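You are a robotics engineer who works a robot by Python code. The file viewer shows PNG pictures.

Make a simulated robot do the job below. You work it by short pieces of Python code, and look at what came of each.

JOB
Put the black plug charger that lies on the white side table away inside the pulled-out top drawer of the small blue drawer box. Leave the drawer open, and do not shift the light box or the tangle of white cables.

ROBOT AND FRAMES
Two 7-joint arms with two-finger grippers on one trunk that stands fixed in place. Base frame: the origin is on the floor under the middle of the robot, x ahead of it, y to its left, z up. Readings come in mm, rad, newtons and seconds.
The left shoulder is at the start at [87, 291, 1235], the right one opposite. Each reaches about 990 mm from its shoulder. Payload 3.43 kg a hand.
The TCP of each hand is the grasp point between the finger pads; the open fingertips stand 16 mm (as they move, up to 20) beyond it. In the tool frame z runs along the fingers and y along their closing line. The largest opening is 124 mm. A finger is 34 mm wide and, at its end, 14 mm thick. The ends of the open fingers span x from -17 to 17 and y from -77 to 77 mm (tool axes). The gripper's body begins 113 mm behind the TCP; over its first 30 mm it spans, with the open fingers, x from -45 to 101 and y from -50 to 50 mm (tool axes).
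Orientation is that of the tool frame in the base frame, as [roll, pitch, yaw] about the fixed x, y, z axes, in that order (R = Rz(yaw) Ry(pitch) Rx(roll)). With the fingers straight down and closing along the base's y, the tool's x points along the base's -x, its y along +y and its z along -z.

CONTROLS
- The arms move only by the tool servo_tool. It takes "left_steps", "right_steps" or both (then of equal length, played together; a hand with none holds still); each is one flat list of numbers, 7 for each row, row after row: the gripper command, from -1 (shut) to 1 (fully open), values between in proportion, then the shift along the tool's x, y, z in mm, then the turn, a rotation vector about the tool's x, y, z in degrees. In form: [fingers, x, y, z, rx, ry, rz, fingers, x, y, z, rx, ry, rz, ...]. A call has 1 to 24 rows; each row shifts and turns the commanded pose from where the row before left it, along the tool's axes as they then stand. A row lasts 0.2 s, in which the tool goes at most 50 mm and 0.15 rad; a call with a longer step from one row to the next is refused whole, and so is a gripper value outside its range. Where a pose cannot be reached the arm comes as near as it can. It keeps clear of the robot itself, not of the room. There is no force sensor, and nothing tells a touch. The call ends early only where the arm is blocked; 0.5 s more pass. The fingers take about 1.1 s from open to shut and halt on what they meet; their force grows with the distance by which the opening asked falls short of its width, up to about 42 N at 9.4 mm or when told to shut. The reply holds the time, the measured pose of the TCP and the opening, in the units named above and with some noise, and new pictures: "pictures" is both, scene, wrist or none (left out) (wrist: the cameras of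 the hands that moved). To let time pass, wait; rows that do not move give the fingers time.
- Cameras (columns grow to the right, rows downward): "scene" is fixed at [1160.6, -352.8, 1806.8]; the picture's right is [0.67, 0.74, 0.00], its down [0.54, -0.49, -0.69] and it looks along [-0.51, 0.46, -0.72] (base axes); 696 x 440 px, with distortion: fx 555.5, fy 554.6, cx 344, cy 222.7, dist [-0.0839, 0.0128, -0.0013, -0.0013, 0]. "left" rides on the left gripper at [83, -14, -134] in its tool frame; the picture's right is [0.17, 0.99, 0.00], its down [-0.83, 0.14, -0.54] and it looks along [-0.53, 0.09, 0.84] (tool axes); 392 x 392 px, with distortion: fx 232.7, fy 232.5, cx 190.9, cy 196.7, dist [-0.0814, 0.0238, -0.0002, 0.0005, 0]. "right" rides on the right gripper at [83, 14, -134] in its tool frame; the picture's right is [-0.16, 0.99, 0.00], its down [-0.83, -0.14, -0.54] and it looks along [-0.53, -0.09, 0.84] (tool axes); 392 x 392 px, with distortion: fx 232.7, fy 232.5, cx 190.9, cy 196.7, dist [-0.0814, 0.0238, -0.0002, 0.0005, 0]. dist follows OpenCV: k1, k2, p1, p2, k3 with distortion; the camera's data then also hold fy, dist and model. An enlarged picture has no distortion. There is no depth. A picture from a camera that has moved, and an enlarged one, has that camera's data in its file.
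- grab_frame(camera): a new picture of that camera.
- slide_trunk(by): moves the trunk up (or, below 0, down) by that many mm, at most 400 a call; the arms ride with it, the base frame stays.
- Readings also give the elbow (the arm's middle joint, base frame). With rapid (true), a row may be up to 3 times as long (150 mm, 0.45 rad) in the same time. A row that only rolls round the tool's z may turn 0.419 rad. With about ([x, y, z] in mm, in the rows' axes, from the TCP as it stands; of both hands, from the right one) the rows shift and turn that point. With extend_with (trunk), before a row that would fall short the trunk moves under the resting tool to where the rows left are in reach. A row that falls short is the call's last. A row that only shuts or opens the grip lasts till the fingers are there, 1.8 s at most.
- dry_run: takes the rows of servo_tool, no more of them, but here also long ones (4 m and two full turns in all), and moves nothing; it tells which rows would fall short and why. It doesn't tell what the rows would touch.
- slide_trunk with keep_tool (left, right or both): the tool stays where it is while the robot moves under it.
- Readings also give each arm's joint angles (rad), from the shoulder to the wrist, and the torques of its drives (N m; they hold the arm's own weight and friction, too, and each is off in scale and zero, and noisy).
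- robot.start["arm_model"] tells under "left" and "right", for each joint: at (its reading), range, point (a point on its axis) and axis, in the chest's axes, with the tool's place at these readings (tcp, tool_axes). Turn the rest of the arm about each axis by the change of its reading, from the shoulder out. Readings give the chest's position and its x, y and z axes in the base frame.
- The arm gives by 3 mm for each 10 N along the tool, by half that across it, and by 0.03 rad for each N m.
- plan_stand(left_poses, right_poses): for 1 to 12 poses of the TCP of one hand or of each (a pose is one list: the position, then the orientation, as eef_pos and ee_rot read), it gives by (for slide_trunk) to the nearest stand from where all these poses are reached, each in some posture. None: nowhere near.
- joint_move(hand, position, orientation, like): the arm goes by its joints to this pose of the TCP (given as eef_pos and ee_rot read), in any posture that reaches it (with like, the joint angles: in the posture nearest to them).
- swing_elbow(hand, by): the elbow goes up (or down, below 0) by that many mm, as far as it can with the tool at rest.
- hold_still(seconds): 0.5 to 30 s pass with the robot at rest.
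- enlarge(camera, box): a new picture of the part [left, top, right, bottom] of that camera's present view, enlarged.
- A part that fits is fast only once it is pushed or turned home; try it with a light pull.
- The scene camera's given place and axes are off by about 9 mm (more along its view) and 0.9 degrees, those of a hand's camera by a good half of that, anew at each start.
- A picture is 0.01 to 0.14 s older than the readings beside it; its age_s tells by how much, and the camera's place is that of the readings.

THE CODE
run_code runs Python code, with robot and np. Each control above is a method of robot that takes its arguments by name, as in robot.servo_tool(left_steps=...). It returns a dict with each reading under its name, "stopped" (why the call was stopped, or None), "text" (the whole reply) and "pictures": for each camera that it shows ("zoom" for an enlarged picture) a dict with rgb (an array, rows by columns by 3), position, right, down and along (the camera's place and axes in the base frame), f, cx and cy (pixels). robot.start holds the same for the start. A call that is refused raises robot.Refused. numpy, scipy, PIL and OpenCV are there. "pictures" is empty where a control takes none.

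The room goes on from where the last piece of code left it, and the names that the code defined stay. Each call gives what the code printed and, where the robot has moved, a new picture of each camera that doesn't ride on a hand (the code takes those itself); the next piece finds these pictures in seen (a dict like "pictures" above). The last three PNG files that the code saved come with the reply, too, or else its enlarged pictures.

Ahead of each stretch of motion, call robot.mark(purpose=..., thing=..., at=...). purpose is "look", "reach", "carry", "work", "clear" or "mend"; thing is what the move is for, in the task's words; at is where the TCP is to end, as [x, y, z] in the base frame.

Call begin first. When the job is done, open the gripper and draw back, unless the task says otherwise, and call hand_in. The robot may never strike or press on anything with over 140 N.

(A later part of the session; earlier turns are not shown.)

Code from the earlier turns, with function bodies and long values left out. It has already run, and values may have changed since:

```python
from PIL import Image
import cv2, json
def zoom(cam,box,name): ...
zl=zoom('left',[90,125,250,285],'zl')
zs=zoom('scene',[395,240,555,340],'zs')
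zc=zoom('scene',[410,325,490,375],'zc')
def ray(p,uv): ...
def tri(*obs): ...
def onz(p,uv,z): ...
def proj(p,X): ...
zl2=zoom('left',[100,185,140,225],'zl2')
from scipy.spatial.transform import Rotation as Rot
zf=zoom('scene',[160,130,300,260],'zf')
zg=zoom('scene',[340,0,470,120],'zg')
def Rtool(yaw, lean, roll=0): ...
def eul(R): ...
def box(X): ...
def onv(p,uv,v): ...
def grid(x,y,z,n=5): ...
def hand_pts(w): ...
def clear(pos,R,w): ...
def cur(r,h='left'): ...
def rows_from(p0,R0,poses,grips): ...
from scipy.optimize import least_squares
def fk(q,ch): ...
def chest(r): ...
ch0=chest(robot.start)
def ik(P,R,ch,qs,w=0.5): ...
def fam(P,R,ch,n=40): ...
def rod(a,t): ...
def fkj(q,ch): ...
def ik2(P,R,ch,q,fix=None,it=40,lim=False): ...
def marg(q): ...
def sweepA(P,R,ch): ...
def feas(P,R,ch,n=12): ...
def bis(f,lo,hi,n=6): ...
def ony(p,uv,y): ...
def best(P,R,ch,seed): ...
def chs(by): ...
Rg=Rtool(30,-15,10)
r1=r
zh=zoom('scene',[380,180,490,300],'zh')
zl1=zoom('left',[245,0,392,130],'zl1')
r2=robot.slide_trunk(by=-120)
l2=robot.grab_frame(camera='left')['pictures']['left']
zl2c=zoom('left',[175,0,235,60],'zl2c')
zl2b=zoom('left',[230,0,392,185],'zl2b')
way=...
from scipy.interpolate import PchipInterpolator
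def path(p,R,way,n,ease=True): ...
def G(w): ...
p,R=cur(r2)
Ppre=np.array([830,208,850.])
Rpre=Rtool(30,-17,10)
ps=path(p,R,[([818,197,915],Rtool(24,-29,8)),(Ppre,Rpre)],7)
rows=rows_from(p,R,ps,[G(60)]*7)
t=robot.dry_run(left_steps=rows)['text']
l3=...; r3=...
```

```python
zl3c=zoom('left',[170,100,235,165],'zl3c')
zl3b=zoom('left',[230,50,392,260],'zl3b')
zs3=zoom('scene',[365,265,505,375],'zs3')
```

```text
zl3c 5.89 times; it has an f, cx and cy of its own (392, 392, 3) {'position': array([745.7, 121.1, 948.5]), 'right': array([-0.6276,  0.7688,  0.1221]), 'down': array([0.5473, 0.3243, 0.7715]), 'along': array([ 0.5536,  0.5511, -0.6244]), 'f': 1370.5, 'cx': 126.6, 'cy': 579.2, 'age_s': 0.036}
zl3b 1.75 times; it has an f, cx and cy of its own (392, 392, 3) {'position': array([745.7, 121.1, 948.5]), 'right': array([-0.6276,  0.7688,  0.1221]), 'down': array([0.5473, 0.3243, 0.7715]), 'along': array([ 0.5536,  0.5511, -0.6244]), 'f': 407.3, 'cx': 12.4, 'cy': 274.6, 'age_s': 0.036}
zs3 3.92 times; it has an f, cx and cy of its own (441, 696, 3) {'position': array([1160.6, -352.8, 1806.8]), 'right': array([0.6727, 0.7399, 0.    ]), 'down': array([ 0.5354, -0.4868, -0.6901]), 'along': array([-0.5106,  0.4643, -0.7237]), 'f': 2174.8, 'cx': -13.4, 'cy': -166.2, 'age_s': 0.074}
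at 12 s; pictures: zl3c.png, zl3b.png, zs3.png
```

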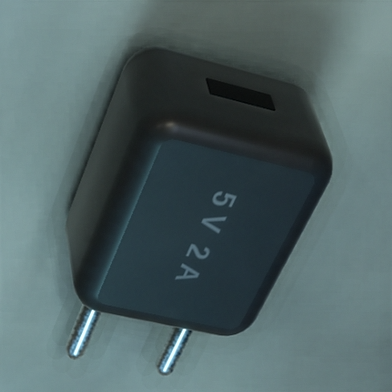

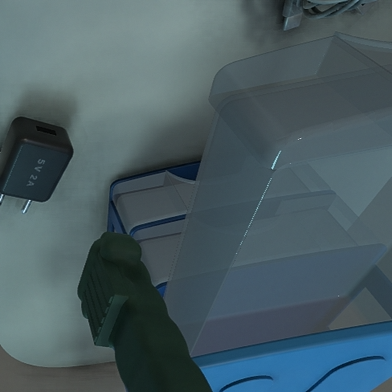

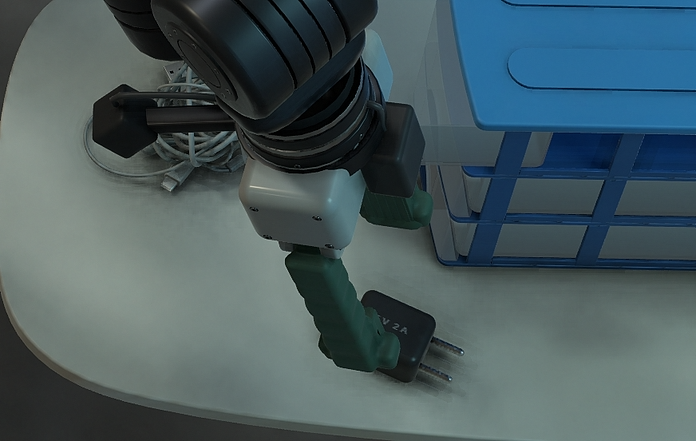

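```python
T0=cur(robot.start);T1=cur(r1);T2=cur(r2);T3=cur(r3);TR=cur(robot.start,'right')
s3=lambda u,v:((u+.5)/3-.5,(v+.5)/3-.5)
s2=lambda u,v:((u+.5)/2-.5,(v+.5)/2-.5)
OBS=[ # name, pic, cam, toolpose, uv, sigma px
('5',zc,'s',None,(284,175),2),('5',zl2,'l',T0,(149,192),1.5),('5',zl2c,'l',T2,(191,163),1.5),('5',zl3c,'l',T3,(223,200),1.5),
('A',zc,'s',None,(343,203),2),('A',zl2,'l',T0,(166,236),1.5),('A',zl2c,'l',T2,(178,246),1.5),('A',zl3c,'l',T3,(187,273),1.5),
('t1',zc,'s',None,(468,249),2),('t1',zl2,'l',T0,(238,288),1.5),('t1',zl2c,'l',T2,(201,344),1.5),('t1',zl3c,'l',T3,(166,367),1.5),
('t2',zc,'s',None,(441,307),2),('t2',zl2,'l',T0,(180,297),1.5),('t2',zl2c,'l',T2,(115,336),1.5),('t2',zl3c,'l',T3,(76,350),1.5),
('usb',zl2c,'l',T2,(202,40),1.5),('usb',zl3c,'l',T3,(241,94),1.5),
('LA',zs,'s',None,(284,44),3),('LA',zl,'l',T0,(191,203),1.5),('LA',zl1,'l',T1,(361,22),3),
('LB',zs,'s',None,(606,48),3),('LB',zl,'l',T0,(292,301),1.5),('LB',zl1,'l',T1,(260,289),2),('LB',zl2b,'l',T2,(308,357),2),
('LC',zs,'s',None,(661,248),3),('LC',zl,'l',T0,(203,350),1.5),('LC',zl1,'l',T1,(54,329),2),('LC',zl2b,'l',T2,(124,377),2),
('LD',zs,'s',None,(317,247),3),('LD',zl,'l',T0,(98,264),1.5),('LD',zl1,'l',T1,(26,134),3),('LD',zl2b,'l',T2,(106,277),3),
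('foot',zs,'s',None,(275,400),3),('foot',zl3b,'l',T3,(111,182),2),
]
# gripper features: screws (x sign, upper/lower) on the -y face, pins
SCR=[(zg,T0,[(279,115),(320,136),(276,163),(317,184)]),(zh,T1,[(141,92),(186,80),(177,135),(222,124)]),(zs3,T3,[(255,209),(317,217),(268,237),(330,245)])]
names=sorted({o[0] for o in OBS})
X0=np.array([tri(*[(o[1],o[4]) for o in OBS if o[0]==n])[0] for n in names])
def adj(pic,cam,T,x):
    q=dict(pic)
    if cam=='s': dp=x[0:3];dR=Rot.from_rotvec(x[3:6]).as_matrix()
    else: dp=T[1]@x[6:9];dR=Rot.from_rotvec(T[1]@x[9:12]).as_matrix()
    q['position']=pic['position']+dp
    for k in('right','down','along'):q[k]=dR@pic[k]
    return q
TL=[T0,T1,T2,T3]
def res(x):
    out=[x[0:3]/7,x[3:6]/0.011,x[6:9]/3.5,x[9:12]/0.006]
    g=x[12:20];nz=x[20:44].reshape(4,6);X=x[44:].reshape(-1,3)
    out+=[(nz[:,:3]/0.6).ravel(),(nz[:,3:]/0.002).ravel(),[(g[1]+50)/0.7]]
    def tn(T): return nz[[i for i in range(4) if TL[i] is T][0]]
    for n,pic,cam,T,uv,s in OBS:
        P=X[names.index(n)]
        if cam=='l':
            e=tn(T);P=T[0]+Rot.from_rotvec(-e[3:]).apply(P-T[0]-e[:3])
        out.append((proj(adj(pic,cam,T,x),P)-uv)/s)
    def W(T,l):
        e=tn(T);return T[0]+e[:3]+Rot.from_rotvec(e[3:]).apply(T[1]@np.array(l))
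    for pic,T,uvs in SCR:
        for (sx,z),uv in zip(((1,g[2]),(-1,g[2]),(1,g[3]),(-1,g[3])),uvs):
            out.append((proj(adj(pic,'s',None,x),W(T,[sx*g[0],g[1],z]))-uv)/1.0)
    for pic,T,uv in ((zg,T0,(327,207)),(zh,T1,(254,134))):
        out.append((proj(adj(pic,'s',None,x),W(T,[-g[4],-g[5],g[6]]))-uv)/1.5)
    for sy,uv in ((-1,(252,216)),(1,(386,148))):
        out.append((proj(adj(zf,'s',None,x),TR[0]+TR[1]@[-g[4],sy*g[5],g[6]])-uv)/2.5)
    for sy,uv in ((-1,s3(224,1021)),(1,s3(959,1075))):
        out.append((proj(adj(l3,'l',T3,x),T3[0]+T3[1]@[g[4],sy*g[5],g[6]])-uv)/1.0)
    return np.concatenate([np.ravel(o) for o in out])
x0=np.r_[np.zeros(12),[13,-50,-145,-120,17,33,-105,0],np.zeros(24),X0.ravel()]
s=least_squares(res,x0,x_scale='jac',loss='soft_l1');xs=s.x
cov=np.linalg.pinv(s.jac.T@s.jac);sd=np.sqrt(np.diag(cov))
print('cost',s.cost,len(s.fun));print(xs[:3].round(1),np.degrees(xs[3:6]).round(2),xs[6:9].round(1),np.degrees(xs[9:12]).round(2),xs[12:19].round(1))
XP={n:xs[44+3*i:47+3*i] for i,n in enumerate(names)}
for i,n in enumerate(names):print(n,XP[n].round(1),sd[44+3*i:47+3*i].round(1))
print(s.fun[37:].round(1))
```

```text
cost 10.809334498683876 143
[-3.1  1.8  5.2] [ 0.21 -0.15  0.89] [ 4.8 -3.  -1.5] [-0.15 -0.34 -0.38] [  14.9  -50.1 -148.2 -121.3   13.4   38.2 -104. ]
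5 [825.5 236.2 757.3] [1.2 1.2 2.4]
A [840.7 241.5 757.4] [1.2 1.2 2.3]
LA [725.2 386.3 875.3] [1.4 1.6 2.6]
LB [837.9 510.7 875.3] [1.6 2.3 2.5]
LC [932.5 423.6 874.8] [1.6 1.9 2.4]
LD [820.4 300.7 873.4] [1.5 1.5 2.4]
foot [819.9 301.5 734.7] [1.6 2.9 4. ]
t1 [866.8 261.2 746. ] [1.2 1.2 2.4]
t2 [873.1 243.2 746.2] [1.2 1.2 2.4]
usb [813.4 231.7 745.8] [1.4 1.2 2.5]
[ 0.4  0.3 -0.6  0.3  0.5  0.4  0.1 -0.8  0.4 -0.1 -0.2 -0.5 -0.1  0.1
  0.1 -0.  -0.6  0.1  0.4  0.3 -0.  -0.3 -0.1  0.3 -0.5  0.1  0.5 -0.1
 -0.4 -0.2  0.2  0.5 -0.  -0.   0.   0.   0.   0.1 -0.1 -0.1  0.   0.1
 -0.5  0.1  0.7  0.8 -0.2 -0.6 -0.1  0.3  0.3  0.4 -0.8  0.   0.  -0.
  1.4  0.   0.8 -0.6 -0.3 -0.  -0.5 -0.3  0.2 -0.3  0.1 -0.4 -0.3 -0.2
  0.1 -0.  -0.1  0.1  0.1  0.  -0.9  0.4  0.3 -0.6  0.3  0.  -0.5 -0.4
 -0.1  0.5 -0.3 -0.4  0.3  0.4  0.3 -0.7 -0.1  0.3  0.4 -0.8  0.   0.4
  0.   0.5 -0.1 -0.2 -0.1 -0.1 -0.1  0.1]
at 12 s; pictures: none, as the robot has not moved
```

```python
A_=lambda pic,cam,T=None:adj(pic,cam,T,xs)
D=np.array([819.8,299.6,0]);ang=np.arctan2(*(XP['LC']-XP['LD']+XP['LB']-XP['LA'])[[1,0]]);print(np.degrees(ang))
U=np.array([np.cos(ang),np.sin(ang),0]); V=np.array([np.sin(ang),-np.cos(ang),0])
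for n in names:print(n,box(XP[n]))
zsA=A_(zs,'s');b3=A_(zl3b,'l',T3);c3=A_(zl3c,'l',T3);c2=A_(zl2c,'l',T2)
for v in (-3,-6,-9):
    print(v,'scene top',[onv(zsA,uv,v) for uv in [(77,243),(315,247)]],'bot',[onv(zsA,uv,v) for uv in [(80,287),(385,290)]],'front',onv(zsA,(58,236),v))
    print(v,'hand top',[onv(b3,uv,v) for uv in [(278,152),(237,253)]],'bot',[onv(b3,uv,v) for uv in [(215,110),(168,285)]])
for v in (-120,-124):print(v,[onv(zsA,uv,v) for uv in [(76,60),(280,64),(80,103),(275,105)]])
print('flat top',[onz(c2,uv,757.4) for uv in [(119,106),(275,122),(242,300),(101,287)]])
ax=np.array([np.cos(np.radians(19.4)),np.sin(np.radians(19.4)),0]);sy=np.array([-ax[1],ax[0],0]);C=np.array([833.1,238.9,746.])
im=cv2.resize(zl3c['rgb'],None,fx=2,fy=2)
def draw(im,pic,pts,sc=1,col=(255,0,0),closed=True):
    uv=np.array([(proj(pic,P)+.5)*sc-.5 for P in pts]);cv2.polylines(im,[np.round(uv).astype(np.int32)],closed,col,1)
for dz in (-11.5,11.5):draw(im,c3,[C+a*21*ax+b*17*sy+[0,0,dz] for a,b in((1,1),(1,-1),(-1,-1),(-1,1))],2)
Image.fromarray(im).save('o.png')
```

```text
47.75409618776849
5 [-43.1  46.9 757.3]
A [-29.   54.6 757.4]
LA [ 6.000e-01 -1.283e+02  8.753e+02]
LB [ 168.4 -128.6  875.3]
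LC [167.5   0.  874.8]
LD [ 1.200e+00 -2.000e-01  8.734e+02]
foot [  1.5  -1.2 734.7]
t1 [  3.1  60.6 746. ]
t2 [ -5.9  77.4 746.2]
usb [-54.6  40.9 745.8]
-3 scene top [array([-116.2,   -3. ,  868.5]), array([ 4.000e-01, -3.000e+00,  8.682e+02])] bot [array([-111.2,   -3. ,  831.5]), array([ 41.4,  -3. , 832.9])] front [-126.   -3.  874.]
-3 hand top [array([-114.6,   -3. ,  866.6]), array([-75.9,  -3. , 868.1])] bot [array([-107.2,   -3. ,  833. ]), array([-10.7,  -3. , 833.4])]
-6 scene top [array([-115.6,   -6. ,  864.4]), array([  1.5,  -6. , 864.1])] bot [array([-110.6,   -6. ,  827.2]), array([ 42.6,  -6. , 828.6])] front [-125.5   -6.   870. ]
-6 hand top [array([-111.4,   -6. ,  863.1]), array([-71.1,  -6. , 864.7])] bot [array([-103.7,   -6. ,  828.1]), array([ -3.1,  -6. , 828.5])]
-9 scene top [array([-115. ,   -9. ,  860.3]), array([  2.6,  -9. , 860. ])] bot [array([-110.,   -9.,  823.]), array([ 43.9,  -9. , 824.4])] front [-124.9   -9.   865.9]
-9 hand top [array([-108.3,   -9. ,  859.6]), array([-66.3,  -9. , 861.2])] bot [array([-100.2,   -9. ,  823.1]), array([  4.6,  -9. , 823.5])]
-120 [array([-108.6, -120. ,  869.7]), array([  -1.6, -120. ,  868.9]), array([-103.1, -120. ,  834.5]), array([   1. , -120. ,  835.2])]
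-124 [array([-107.8, -124. ,  865.1]), array([-3.000e-01, -1.240e+02,  8.642e+02]), array([-102.3, -124. ,  829.6]), array([   2.3, -124. ,  830.3])]
flat top [array([822. , 219.6, 757.4]), array([812.4, 245.7, 757.4]), array([845.1, 258.3, 757.4]), array([854.9, 231.5, 757.4])]
at 12 s; pictures: o.png
```

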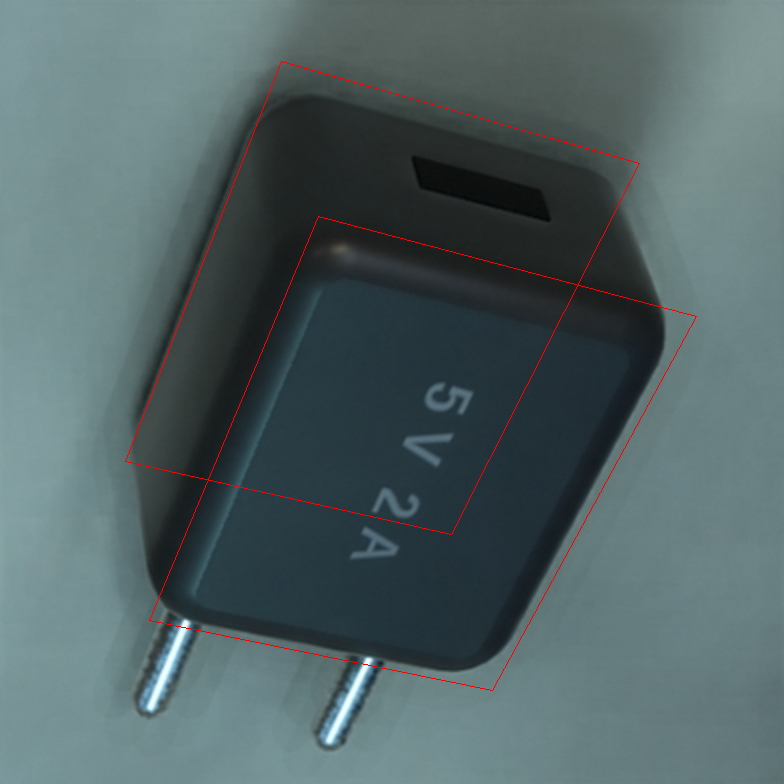

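```python
C=np.array([833.5,238.8,746.])
obst=[((0,170),(-130,1),(734,876)),((-117,0),(-125,-3),(829,869)),((-128,-114),(-128,-1),(827,874))]
for yaw,lean,roll in ((26,-12,8),(28,-12,8),(28,-12,10),(30,-13,9),(28,-14,10),(25,-10,10)):
    R=Rtool(yaw,lean,roll)
    c=C+ax*1.0-sy*2.5
    # tool axis passes through the charger's upper half
    pos=np.array([c[0],c[1],750.])-R[:,2]*14.5
    Q=(np.array([C+a*19.5*ax+b*16.5*sy+[0,0,dz] for a in(1,-1) for b in (1,-1) for dz in (-10,10)])-pos)@R
    print(yaw,lean,roll,pos.round(1),{k:float(v) for k,v in clear(pos,R,56).items()},'y',Q[:,1].min().round(1),Q[:,1].max().round(1),((C-pos)@R).round(1))
```

```text
26 -12 8 [833.4 233.7 764. ] {'fing': 10.0, 'low': 736.2, 'body': 8.8, 'cam': 24.4, 'hull': 0.0} y -17.8 21.9 [ 1.6  2.  18.6]
28 -12 8 [833.5 233.6 764. ] {'fing': 10.9, 'low': 736.2, 'body': 9.8, 'cam': 28.1, 'hull': 0.0} y -18.4 22.5 [ 1.5  2.  18.6]
28 -12 10 [833.8 233.2 764. ] {'fing': 14.5, 'low': 734.7, 'body': 13.8, 'cam': 31.9, 'hull': 0.0} y -18.8 22.6 [ 1.5  1.9 18.7]
30 -13 9 [833.6 233.2 764. ] {'fing': 12.9, 'low': 735.2, 'body': 11.9, 'cam': 33.5, 'hull': 0.0} y -19.1 23.1 [ 1.5  2.  18.6]
28 -14 10 [833.3 233.  763.9] {'fing': 13.0, 'low': 734.2, 'body': 11.4, 'cam': 31.4, 'hull': 0.0} y -18.8 22.6 [ 1.7  1.9 18.6]
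25 -10 10 [834.  233.5 764.1] {'fing': 14.8, 'low': 735.3, 'body': 14.7, 'cam': 26.6, 'hull': 0.0} y -17.9 21.6 [ 1.5  1.9 18.7]
at 12 s; pictures: none, as the robot has not moved
```

```python
fa=zoom('left',[100,148,180,228],'fa')
fb=zoom('left',[205,165,285,245],'fb')
Image.fromarray(np.hstack([cv2.resize(fa['rgb'],None,fx=2,fy=2),cv2.resize(fb['rgb'],None,fx=2,fy=2)]).astype(float).__mul__(2.0).clip(0,255).astype(np.uint8)).save('f.png')
```

```text
fa 4.81 times; it has an f, cx and cy of its own (392, 392, 3) {'position': array([745.7, 121.1, 948.5]), 'right': array([-0.6276,  0.7688,  0.1221]), 'down': array([0.5473, 0.3243, 0.7715]), 'along': array([ 0.5536,  0.5511, -0.6244]), 'f': 1119.4, 'cx': 444.5, 'cy': 238.5, 'age_s': 0.036}
fb 4.81 times; it has an f, cx and cy of its own (392, 392, 3) {'position': array([745.7, 121.1, 948.5]), 'right': array([-0.6276,  0.7688,  0.1221]), 'down': array([0.5473, 0.3243, 0.7715]), 'along': array([ 0.5536,  0.5511, -0.6244]), 'f': 1119.4, 'cx': -68.1, 'cy': 155.1, 'age_s': 0.036}
at 12 s; pictures: fa.png, fb.png, f.png
```

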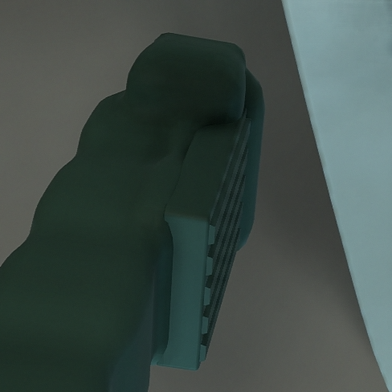

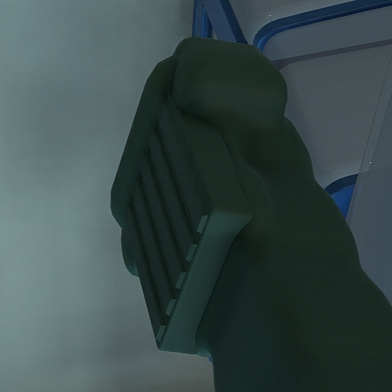

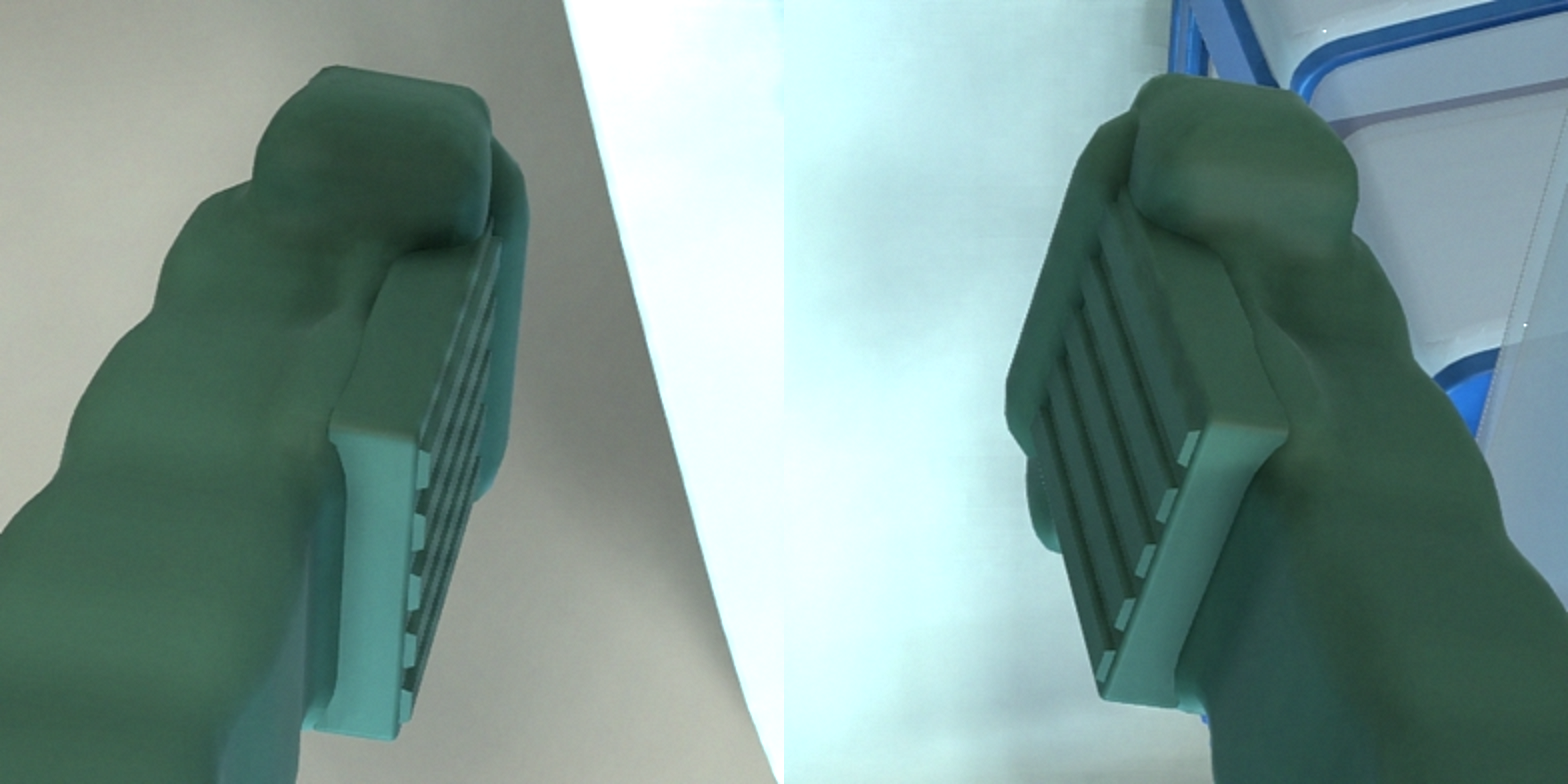

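```python
def tool_cam(pic,T,mirror=False):
    q=dict(A_(pic,'l',T));M=np.diag([1,-1 if mirror else 1,1])
    q['position']=M@T[1].T@(q['position']-T[0])
    for k in('right','down','along'):q[k]=M@T[1].T@q[k]
    return q
ta=tool_cam(fa,T3,True);tb=tool_cam(fb,T3)
def onx(p,uv,x):
    o,d=ray(p,uv);return (o+d*(x-o[0])/d[0]).round(1)
for nm,a,b in (('pad top near',(208,220),(212,212)),('pad top far',(198,369),(159,348)),('pad top near outer',(165,213),(252,216)),('tip outer',(165,33),(254,46)),('tip inner',(237,44),(188,38))):
    print(nm,tri((ta,a),(tb,b)))
print('rib near top',onx(ta,(214,226),9),onx(tb,(203,215),9),'rib near bottom',onx(ta,(250,118),9),onx(tb,(158,106),9))
print('lip',onx(ta,(261,88),10),onx(tb,(155,64),10),onx(ta,(255,220),-12),onx(tb,(111,200),-12))
```

```text
pad top near (array([ 11.3,  32.8, -19.4]), [0.1, 0.1])
pad top far (array([-13. ,  32.9, -18.9]), [0.1, 0.1])
pad top near outer (array([ 11.6,  38. , -19.6]), [0.1, 0.1])
tip outer (array([17.1, 46.3, 19.6]), [0.1, 0.1])
tip inner (array([17. , 35.7, 19.4]), [0.3, 0.3])
rib near top [  9.   32.3 -16.9] [  9.   32.8 -17.2] rib near bottom [ 9.  32.1 12.8] [ 9.  31.5 10.4]
lip [10.  31.7 21.1] [10.  32.9 22.2] [-12.   30.5  18. ] [-12.   30.4  14.8]
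at 12 s; pictures: none, as the robot has not moved
```

```python
Rg=Rtool(28,-12,9.5)
c=C+ax*1.0-sy*2.5
Pg=np.array([c[0],c[1],750.])-Rg[:,2]*15
P4=Pg-Rg[:,2]*28
p,R=cur(r3)
ps=path(p,R,[(P4,Rg)],4)
for q,Q in ps: print(q.round(),{k:float(v) for k,v in clear(q,Q,56).items()})
rows=rows_from(p,R,ps,[G(55)]*4)
t=robot.dry_run(left_steps=rows_from(p,R,ps+[(Pg,Rg)],[G(55)]*5))['text'];print(t)
if 'every row' in t:
    robot.mark(purpose='reach',thing='black plug charger',at=Pg.round().tolist())
    r4=robot.servo_tool(left_steps=rows,pictures='wrist');print(r4['text'],P4,eul(Rg))
    l4=robot.grab_frame(camera='left')['pictures']['left']
    Image.fromarray(l4['rgb']).resize((1176,1176),Image.LANCZOS).save('l4.png')
    zl4c=zoom('left',[150,120,240,210],'zl4c')
    zs4=zoom('scene',[385,275,505,375],'zs4')
```

```text
[832. 212. 837.] {'fing': 23.9, 'low': 807.2, 'body': 75.5, 'cam': 75.4, 'hull': 61.0}
[831. 217. 820.] {'fing': 21.6, 'low': 790.6, 'body': 61.6, 'cam': 60.6, 'hull': 45.3}
[831. 223. 803.] {'fing': 17.9, 'low': 773.9, 'body': 47.7, 'cam': 46.8, 'hull': 29.5}
[831. 226. 791.] {'fing': 15.6, 'low': 762.6, 'body': 36.7, 'cam': 38.4, 'hull': 18.7}
every row is in reach
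clock: 13.3
left_eef_pos: [830.7, 227.7, 791.1]
left_ee_rot: [2.974, 0.205, -2.691]
left_gripper_width: 55.3
left_joint angles: [1.744, -0.072, -0.374, 0.733, 0.197, -1.765, 0.522]
left_joint torques: [37.28, -1.45, 2.06, 8.59, 0.28, 0.1, -0.16]
left_elbow: [461.6, 252.9, 972.9]
right_eef_pos: [509.0, -55.7, 976.6]
right_ee_rot: [3.14, 0.001, 3.141]
right_gripper_width: 124.1
right_joint angles: [2.923, 0.161, -1.916, 1.859, -1.15, 0.604, -3.009]
right_joint torques: [21.02, 4.65, 7.69, -4.94, 0.09, 0.13, -0.16]
right_elbow: [407.1, -324.9, 1363.5]
left joints allow a turn about the tool's z of: [4.538, -1.745]
trunk travel left (down, up): [-271.0, 320.0]
chest position: [91.7, 0.0, 1132.9]
chest axes: [[0.7985, -0.0001, -0.6019], [0.0, 1.0, -0.0002], [0.6019, 0.0001, 0.7985]] [830.63894763 226.44754708 791.48351448] [2.9722, 0.2065, -2.688]
zl4c 4.30 times; it has an f, cx and cy of its own (392, 392, 3) {'position': array([750.4, 149.3, 901.4]), 'right': array([-0.6   ,  0.7898,  0.1274]), 'down': array([0.6091, 0.3477, 0.7128]), 'along': array([ 0.5187,  0.5052, -0.6897]), 'f': 1001.4, 'cx': 178.1, 'cy': 334.3, 'age_s': 0.042}
zs4 4.30 times; it has an f, cx and cy of its own (441, 696, 3) {'position': array([1160.6, -352.8, 1806.8]), 'right': array([0.6727, 0.7399, 0.    ]), 'down': array([ 0.5354, -0.4868, -0.6901]), 'along': array([-0.5106,  0.4643, -0.7237]), 'f': 2387.6, 'cx': -91.7, 'cy': -225.6, 'age_s': 0.113}
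at 13 s; pictures: scene, l4.png, zl4c.png, zs4.png
```

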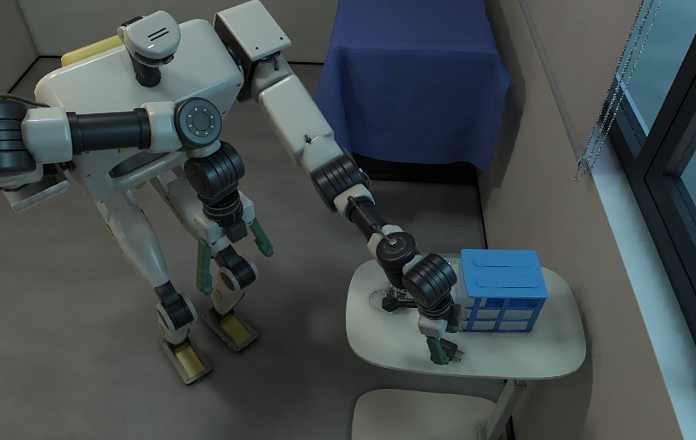

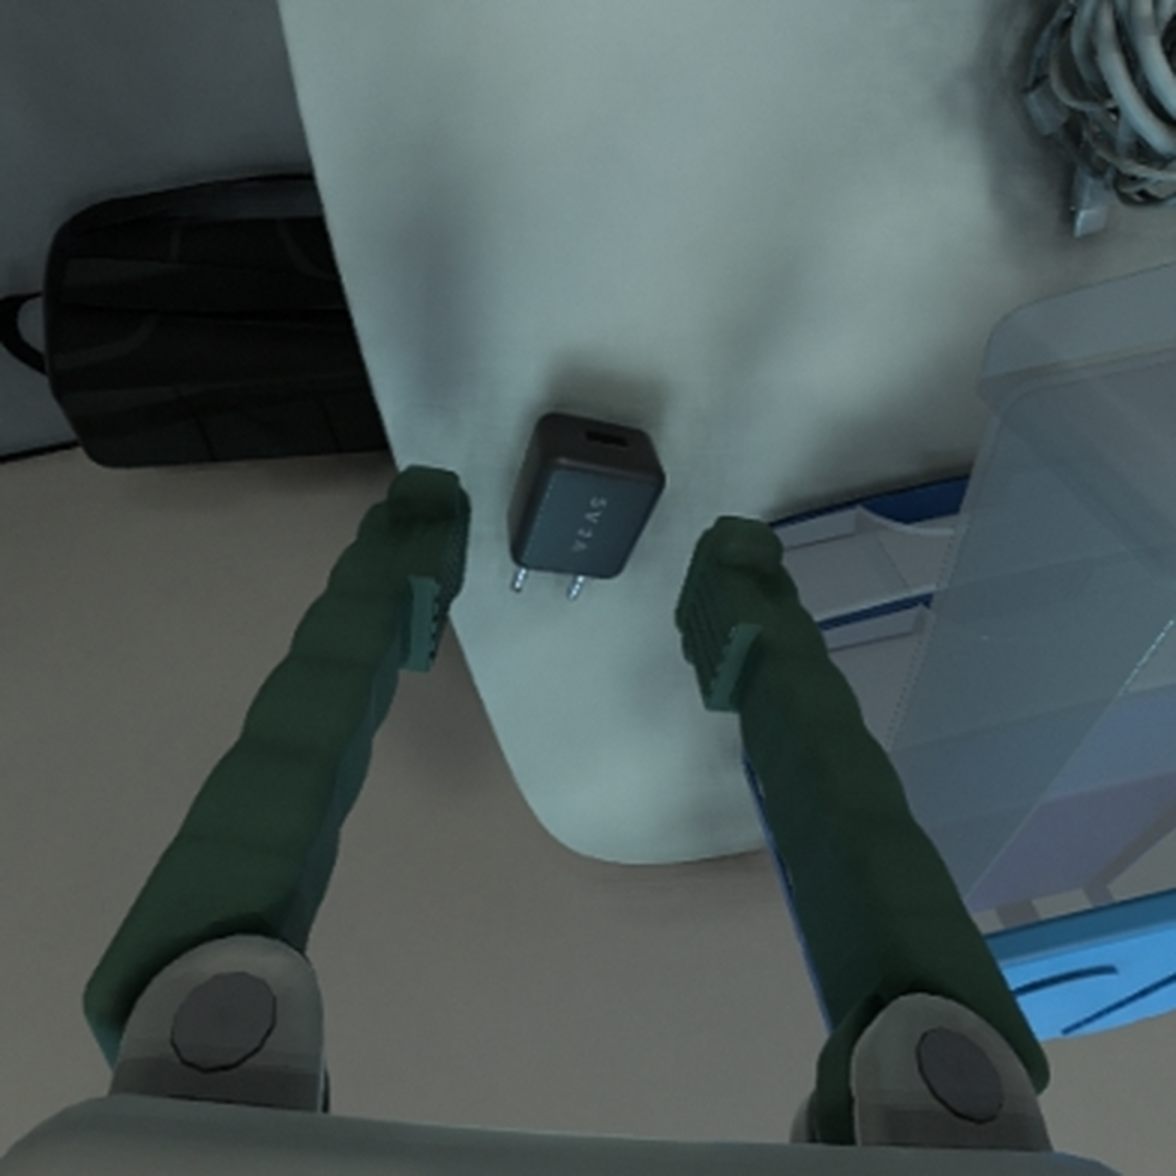

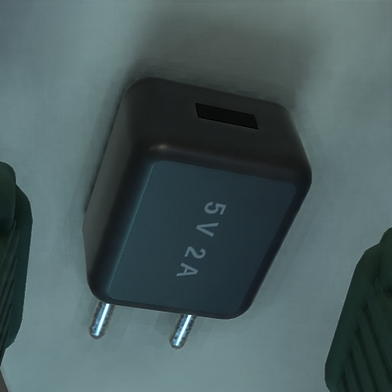

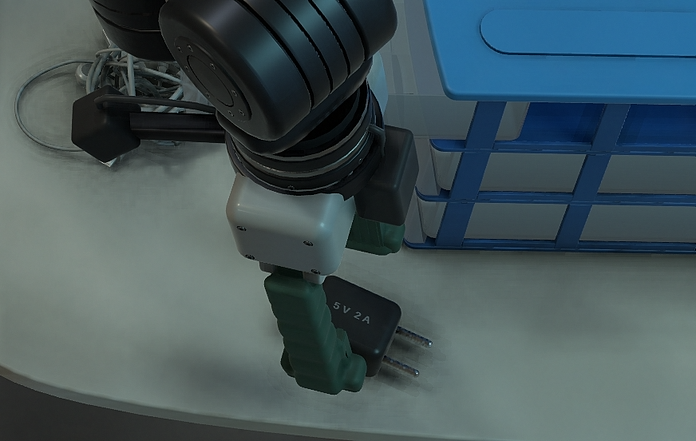

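```python
T4=cur(r4)
c4=A_(zl4c,'l',T4);s4=A_(zs4,'s')
for n,uv,uvs in (('5',(214,208),(337,306)),('A',(188,269),(366,321)),('t1',(177,341),(429,343)),('t2',(96,331),(416,373)),('usb',(227,116),None)):
    print(n,proj(c4,XP[n]).round(1),uv, tri((c4,uv),(s4,uvs)) if uvs else '',XP[n].round(1))
g=xs[12:20]
for (sx,z),uv in zip(((1,g[2]),(-1,g[2]),(1,g[3]),(-1,g[3])),((241,228),(308,242),(249,257),(316,271))):
    print(proj(s4,T4[0]+T4[1]@[sx*g[0],g[1],z]).round(1),uv)
print(((C-T4[0])@T4[1]).round(1))
Pg2=T4[0]+T4[1]@[0,-1,28];print(Pg2,clear(Pg2,T4[1],55))
```

```text
5 [213.3 203.8] (214, 208) (array([825.7, 236. , 758.2]), [0.3, 0.3]) [825.5 236.2 757.3]
A [185.8 267. ] (188, 269) (array([840.7, 241.3, 757.4]), [0.7, 0.7]) [840.7 241.5 757.4]
t1 [177.2 339.7] (177, 341) (array([866.8, 261. , 746.5]), [0.0, 0.0]) [866.8 261.2 746. ]
t2 [ 96.4 329.5] (96, 331) (array([873.4, 243.2, 746.3]), [0.1, 0.1]) [873.1 243.2 746.2]
usb [226.1 111.1] (227, 116)  [813.4 231.7 745.8]
[243.2 227.8] (241, 228)
[309.6 242.6] (308, 242)
[251.7 256.2] (249, 257)
[316.9 271.1] (316, 271)
[ 2.   1.  46.5]
[834.18497916 233.47920113 763.90706425] {'fing': np.float64(13.6), 'low': np.float64(735.2), 'body': np.float64(12.8), 'cam': np.float64(30.4), 'hull': np.float64(0.0)}
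at 13 s; pictures: none, as the robot has not moved
```

```python
robot.mark(purpose='reach',thing='black plug charger',at=[834,234,763])
rows=[G(55),0,-0.6,14,0,0,0, G(55),0,-0.4,9.5,0,0,0, G(55),0,0,4,0,0,0, G(44),0,0,0.7,0,0,0, G(34),0,0,1.0,0,0,0, -1,0,0,0,0,0,0]
r5=robot.servo_tool(left_steps=rows,pictures='wrist');print(r5['text'])
l5=robot.grab_frame(camera='left')['pictures']['left']
Image.fromarray(l5['rgb']).resize((1176,1176),Image.LANCZOS).save('l5.png')
zl5c=zoom('left',[135,130,245,240],'zl5c')
zs5=zoom('scene',[385,285,505,385],'zs5')
```

```text
clock: 15.3
left_eef_pos: [835.5, 232.5, 764.7]
left_ee_rot: [2.973, 0.207, -2.691]
left_gripper_width: 36.6
left_joint angles: [1.74, -0.077, -0.36, 0.658, 0.19, -1.684, 0.524]
left_joint torques: [36.3, -1.48, 1.98, 7.86, 0.27, 0.22, -0.12]
left_elbow: [462.4, 247.9, 971.0]
right_eef_pos: [508.9, -55.8, 976.6]
right_ee_rot: [3.14, 0.001, 3.141]
right_gripper_width: 124.1
right_joint angles: [2.922, 0.161, -1.918, 1.859, -1.15, 0.604, -3.009]
right_joint torques: [20.85, 4.16, 7.74, -4.87, 0.09, 0.16, -0.1]
right_elbow: [407.1, -324.9, 1363.5]
left joints allow a turn about the tool's z of: [4.363, -1.571]
trunk travel left (down, up): [-271.0, 320.0]
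chest position: [91.6, -0.2, 1132.9]
chest axes: [[0.7986, 0.0, -0.6018], [0.0, 1.0, 0.0], [0.6018, 0.0, 0.7986]]
zl5c 3.52 times; it has an f, cx and cy of its own (392, 392, 3) {'position': array([754.7, 153.8, 872.8]), 'right': array([-0.6011,  0.789 ,  0.1274]), 'down': array([0.6068, 0.3468, 0.7152]), 'along': array([ 0.5201,  0.5072, -0.6872]), 'f': 819.9, 'cx': 199.4, 'cy': 237.8, 'age_s': 0.031}
zs5 4.29 times; it has an f, cx and cy of its own (441, 696, 3) {'position': array([1160.6, -352.8, 1806.8]), 'right': array([0.6727, 0.7399, 0.    ]), 'down': array([ 0.5354, -0.4868, -0.6901]), 'along': array([-0.5106,  0.4643, -0.7237]), 'f': 2381.6, 'cx': -91.0, 'cy': -268.4, 'age_s': 0.102}
at 15 s; pictures: scene, l5.png, zl5c.png, zs5.png
```

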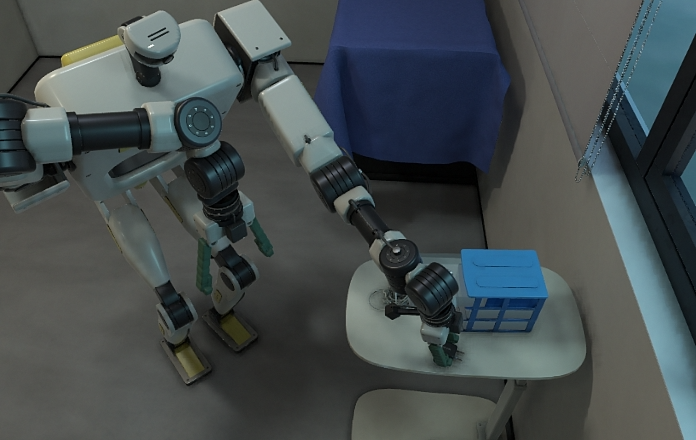

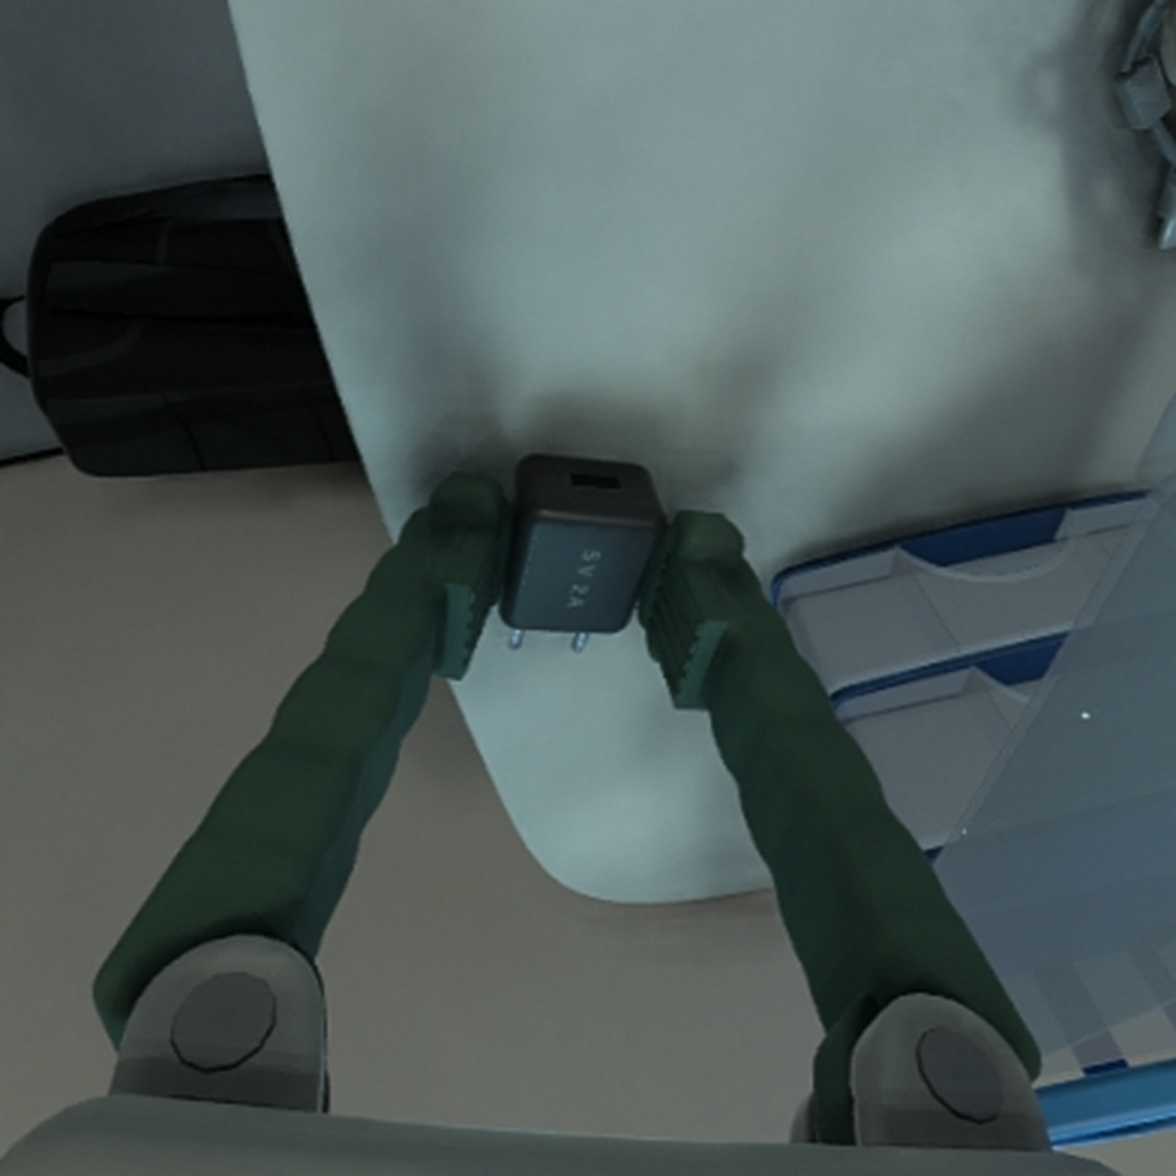

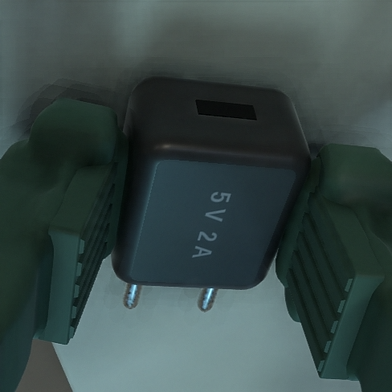

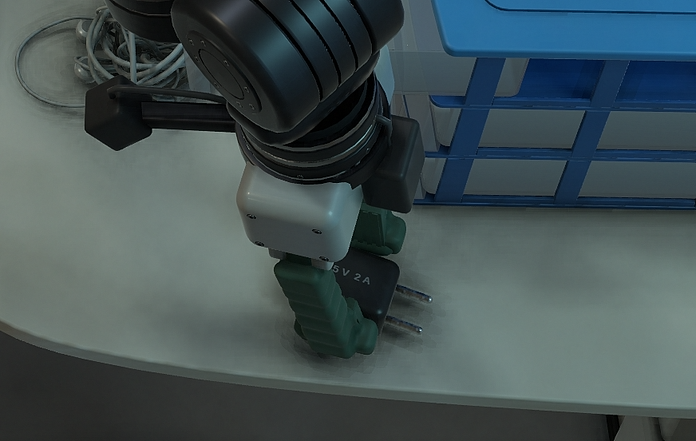

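```python
T5=cur(r5);p,R=T5
up=[(p-R[:,2]*55-R[:,1]*4,Rtool(28,-14,9.5)),(np.array([812,205,905.]),Rtool(26,-24,7))]
for yaw in (0,15,28):
  for roll in (0,8):
    out=[]
    for lp in (-14,-17,-20,-23,-26):
        way=up+[(np.array([742,298,922.]),Rtool(yaw,-30,roll)),(np.array([742,300,862.]),Rtool(yaw,lp,roll))]
        t=robot.dry_run(left_steps=rows_from(p,R,way,[-1]*4))['text']
        out.append('ok' if 'every' in t else t[27:105])
        if 'every' in t: break
    print(yaw,roll,lp,out[-2:])
```

```text
0 0 -26 [" row 3, 4 (row 3: the arm would meet the robot's body; short by 48.0 mm and 0.", " row 3, 4 (row 3: the arm would meet the robot's body; short by 48.0 mm and 0."]
0 8 -26 [" row 3, 4 (row 3: the arm would meet the robot's body; short by 42.0 mm and 0.", " row 3, 4 (row 3: the arm would meet the robot's body; short by 42.0 mm and 0."]
15 0 -26 [' row 3, 4 (row 3: joint 6 at its end (1 is at the shoulder); short by 59.0 mm ', ' row 3 (row 3: joint 6 at its end (1 is at the shoulder); short by 59.0 mm and']
15 8 -26 [' row 3, 4 (row 3: joint 6 at its end (1 is at the shoulder); short by 77.0 mm ', ' row 3, 4 (row 3: joint 6 at its end (1 is at the shoulder); short by 77.0 mm ']
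28 0 -26 [' row 3, 4 (row 3: joint 6 at its end (1 is at the shoulder); short by 82.0 mm ', ' row 3, 4 (row 3: joint 6 at its end (1 is at the shoulder); short by 82.0 mm ']
28 8 -26 [' row 3, 4 (row 3: joint 6 at its end (1 is at the shoulder); short by 93.0 mm ', ' row 3, 4 (row 3: joint 6 at its end (1 is at the shoulder); short by 93.0 mm ']
at 15 s; pictures: scene
```

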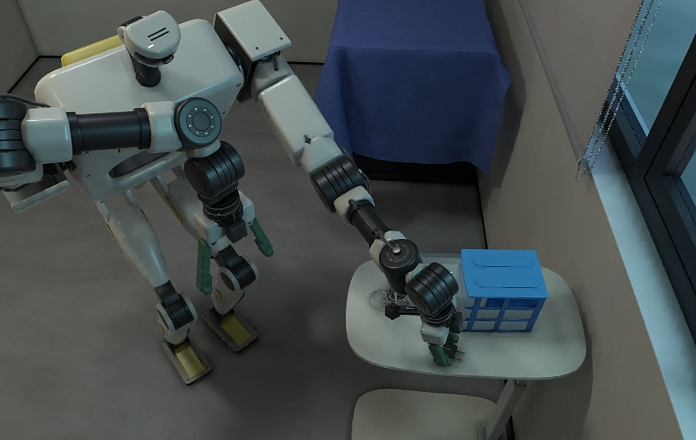

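```python
ch5=chest(r5);q5=np.array(r5['left_joint angles'])
print(fkj(q5,ch5)[0])
sB2=[1.7,0,-0.3,0.9,0,-1.8,0.5]
print('ref ok', best([752,298,843],Rtool(12,-20,0),ch5,sB2)[0].round(2),best([752,298,902],Rtool(12,-28,0),ch5,sB2)[0].round(2),'ref bad',best([752,298,843],Rtool(12,-16,0),ch5,sB2)[0].round(2))
def chz(dz):
    t=dz/120;cp=ch5[0]+(ch0[0]-ch5[0])*t
    return cp,Rot.from_euler('y',37-5.7*t,degrees=True).as_matrix()
for dz in (100,120,140):
    ch=chz(dz);print(dz)
    for nm,P,R in (('lift',[815,212,920],Rtool(27,-18,9)),('over',[744,298,918],Rtool(15,-26,5)),('over',[744,298,918],Rtool(15,-30,5)),('in',[744,300,862],Rtool(15,-14,5)),('in',[744,300,862],Rtool(15,-18,5)),('in',[744,300,862],Rtool(15,-22,5))):
        q,m=best(P,R,ch,sB2);print('  ',nm,q.round(2),round(m,2))
```

```text
[834.52524403 232.8698816  763.95930595]
ref ok [ 1.38  0.05 -0.08  1.59 -0.   -1.98  0.25] [ 1.4   0.07 -0.11  1.72 -0.   -1.99  0.27] ref bad [ 1.42  0.03 -0.06  1.52 -0.   -2.02  0.23]
100
   lift [ 1.67 -0.08 -0.58  0.81  0.68 -1.8   0.16] 0.21
   over [ 1.25  0.13 -0.24  1.61 -0.   -1.88  0.4 ] 0.13
   over [ 1.22  0.16 -0.27  1.66 -0.   -1.83  0.43] 0.18
   in [ 1.29  0.07 -0.17  1.38 -0.   -1.89  0.34] 0.11
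   in [ 1.25  0.09 -0.19  1.44 -0.   -1.85  0.37] 0.15
   in [ 1.22  0.12 -0.22  1.51 -0.   -1.81  0.39] 0.2
120
   lift [ 1.65 -0.1  -0.55  0.76  0.68 -1.74  0.15] 0.27
   over [ 1.22  0.13 -0.25  1.58 -0.   -1.83  0.41] 0.18
   over [ 1.18  0.16 -0.28  1.63 -0.   -1.78  0.44] 0.23
   in [ 1.26  0.07 -0.17  1.34 -0.   -1.85  0.35] 0.16
   in [ 1.22  0.09 -0.2   1.41 -0.   -1.81  0.37] 0.2
   in [ 1.19  0.12 -0.23  1.47 -0.   -1.76  0.4 ] 0.25
140
   lift [ 1.6  -0.09 -0.51  0.76  0.52 -1.7   0.29] 0.31
   over [ 1.18  0.14 -0.25  1.55 -0.   -1.79  0.42] 0.22
   over [ 1.15  0.17 -0.29  1.6  -0.   -1.73  0.46] 0.27
   in [ 1.24  0.07 -0.17  1.31 -0.   -1.8   0.35] 0.21
   in [ 1.2   0.09 -0.2   1.37 -0.   -1.76  0.38] 0.25
   in [ 1.16  0.12 -0.23  1.44 -0.02 -1.71  0.42] 0.29
at 15 s; pictures: none, as the robot has not moved
```

```python
p,R=T5
P6=np.array([824,216,801.]);R6=Rtool(27,-16,9.5)
ps=path(p,R,[(P6,R6)],4)
for q,Q in ps: print(q.round(),{k:float(v) for k,v in clear(q,Q,38).items()})
print([clear(P6+[0,0,dz],R6,38)['fing'] for dz in (20,40,60,80,100,120)])
rows=rows_from(p,R,ps,[-1]*4)
t=robot.dry_run(left_steps=rows)['text'];print(t)
if 'every row' in t:
    robot.mark(purpose='carry',thing='black plug charger',at=P6.tolist())
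    r6=robot.servo_tool(left_steps=rows,pictures='wrist');print(r6['text'])
    zl6c=zoom('left',[135,130,245,240],'zl6c')
    zs6=zoom('scene',[385,275,505,375],'zs6')
```

```text
[833. 229. 772.] {'fing': 15.9, 'low': 744.5, 'body': 18.7, 'cam': 33.5, 'hull': 0.8}
[830. 224. 783.] {'fing': 17.9, 'low': 755.0, 'body': 26.7, 'cam': 35.8, 'hull': 9.8}
[826. 219. 794.] {'fing': 18.6, 'low': 765.5, 'body': 35.2, 'cam': 40.7, 'hull': 18.8}
[824. 216. 801.] {'fing': 19.4, 'low': 772.8, 'body': 38.6, 'cam': 44.8, 'hull': 25.6}
[np.float64(20.8), np.float64(22.2), np.float64(22.8), np.float64(23.3), np.float64(27.8), np.float64(42.1)]
every row is in reach
clock: 16.6
left_eef_pos: [822.7, 217.4, 797.4]
left_ee_rot: [2.97, 0.279, -2.713]
left_gripper_width: 36.6
left_joint angles: [1.679, -0.047, -0.454, 0.901, 0.222, -1.805, 0.538]
left_joint torques: [37.82, -2.11, 3.72, 7.69, 0.16, 0.37, -0.08]
left_elbow: [450.0, 258.4, 948.1]
right_eef_pos: [508.9, -55.7, 976.6]
right_ee_rot: [3.14, 0.001, 3.141]
right_gripper_width: 124.1
right_joint angles: [2.922, 0.161, -1.916, 1.859, -1.15, 0.604, -3.009]
right_joint torques: [21.31, 4.03, 7.79, -4.68, 0.02, 0.07, -0.11]
right_elbow: [407.1, -324.9, 1363.5]
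left joints allow a turn about the tool's z of: [4.887, -2.443]
trunk travel left (down, up): [-271.0, 320.0]
chest position: [91.7, -0.1, 1132.9]
chest axes: [[0.7986, -0.0001, -0.6019], [0.0, 1.0, -0.0001], [0.6019, 0.0001, 0.7986]]
zl6c 3.52 times; it has an f, cx and cy of its own (392, 392, 3) {'position': array([733.6, 135.1, 900.3]), 'right': array([-0.5889,  0.7997,  0.1164]), 'down': array([0.571 , 0.3098, 0.7602]), 'along': array([ 0.5719,  0.5143, -0.6391]), 'f': 819.9, 'cx': 199.4, 'cy': 237.8, 'age_s': 0.02}
zs6 4.30 times; it has an f, cx and cy of its own (441, 696, 3) {'position': array([1160.6, -352.8, 1806.8]), 'right': array([0.6727, 0.7399, 0.    ]), 'down': array([ 0.5354, -0.4868, -0.6901]), 'along': array([-0.5106,  0.4643, -0.7237]), 'f': 2387.6, 'cx': -91.7, 'cy': -225.6, 'age_s': 0.091}
at 17 s; pictures: scene, zl6c.png, zs6.png
```

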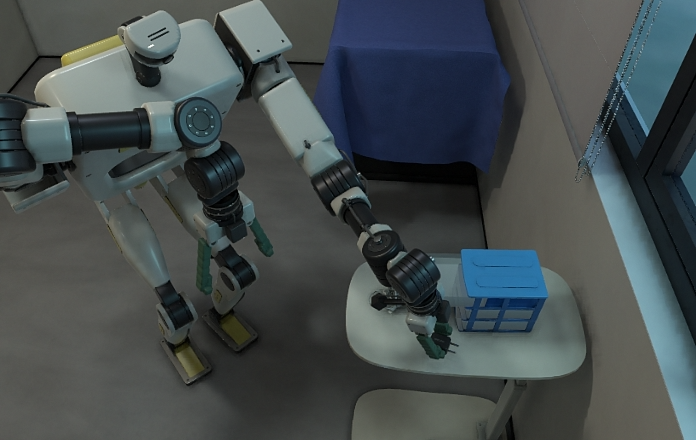

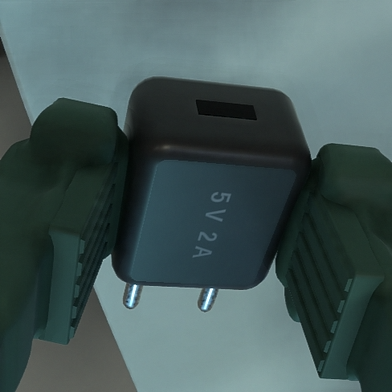

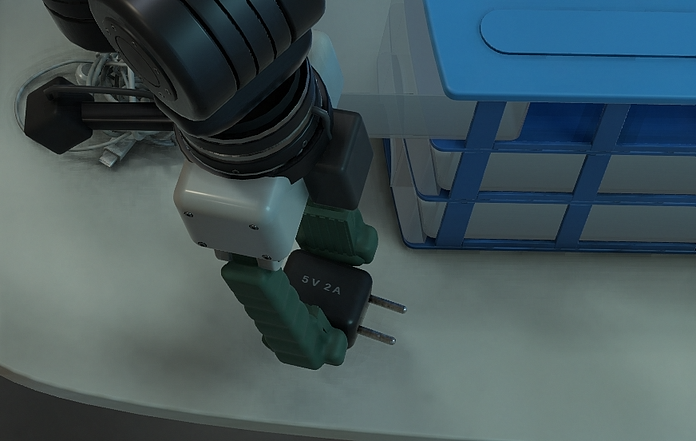

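```python
robot.mark(purpose='carry',thing='black plug charger',at=[823,217,922])
r7=robot.slide_trunk(by=125);print(r7['text'])
l7=robot.grab_frame(camera='left')['pictures']['left']
Image.fromarray(l7['rgb']).resize((784,784),Image.LANCZOS).save('l7.png')
zl7c=zoom('left',[135,130,245,240],'zl7c')
zs7=zoom('scene',[385,235,545,345],'zs7')
```

```text
clock: 18.7
left_eef_pos: [822.1, 217.4, 922.8]
left_ee_rot: [2.969, 0.28, -2.713]
left_gripper_width: 36.6
left_joint angles: [1.655, -0.082, -0.433, 0.735, 0.239, -1.723, 0.508]
left_joint torques: [39.28, -1.61, 1.82, 8.98, 0.36, 0.36, -0.05]
left_elbow: [444.4, 247.4, 1096.9]
right_eef_pos: [509.9, -56.0, 1101.9]
right_ee_rot: [3.14, 0.001, 3.141]
right_gripper_width: 124.1
right_joint angles: [2.929, 0.101, -2.101, 1.805, -0.956, 0.693, -3.011]
right_joint torques: [21.72, 5.86, 7.01, -5.61, -0.02, 0.23, -0.17]
right_elbow: [362.2, -300.4, 1510.8]
trunk travel left (down, up): [-396.0, 195.0]
chest position: [70.1, 0.2, 1249.5]
chest axes: [[0.856, -0.0001, -0.517], [0.0, 1.0, -0.0001], [0.517, 0.0001, 0.856]]
zl7c 3.52 times; it has an f, cx and cy of its own (392, 392, 3) {'position': array([ 733.9,  136.4, 1023.7]), 'right': array([-0.5904,  0.7987,  0.1162]), 'down': array([0.5677, 0.3086, 0.7632]), 'along': array([ 0.5738,  0.5166, -0.6356]), 'f': 819.9, 'cx': 199.4, 'cy': 237.8, 'age_s': 0.039}
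zs7 3.92 times; it has an f, cx and cy of its own (441, 696, 3) {'position': array([1160.6, -352.8, 1806.8]), 'right': array([0.6727, 0.7399, 0.    ]), 'down': array([ 0.5354, -0.4868, -0.6901]), 'along': array([-0.5106,  0.4643, -0.7237]), 'f': 2178.1, 'cx': -133.6, 'cy': -48.5, 'age_s': 0.077}
at 19 s; pictures: scene, l7.png, zl7c.png, zs7.png
```

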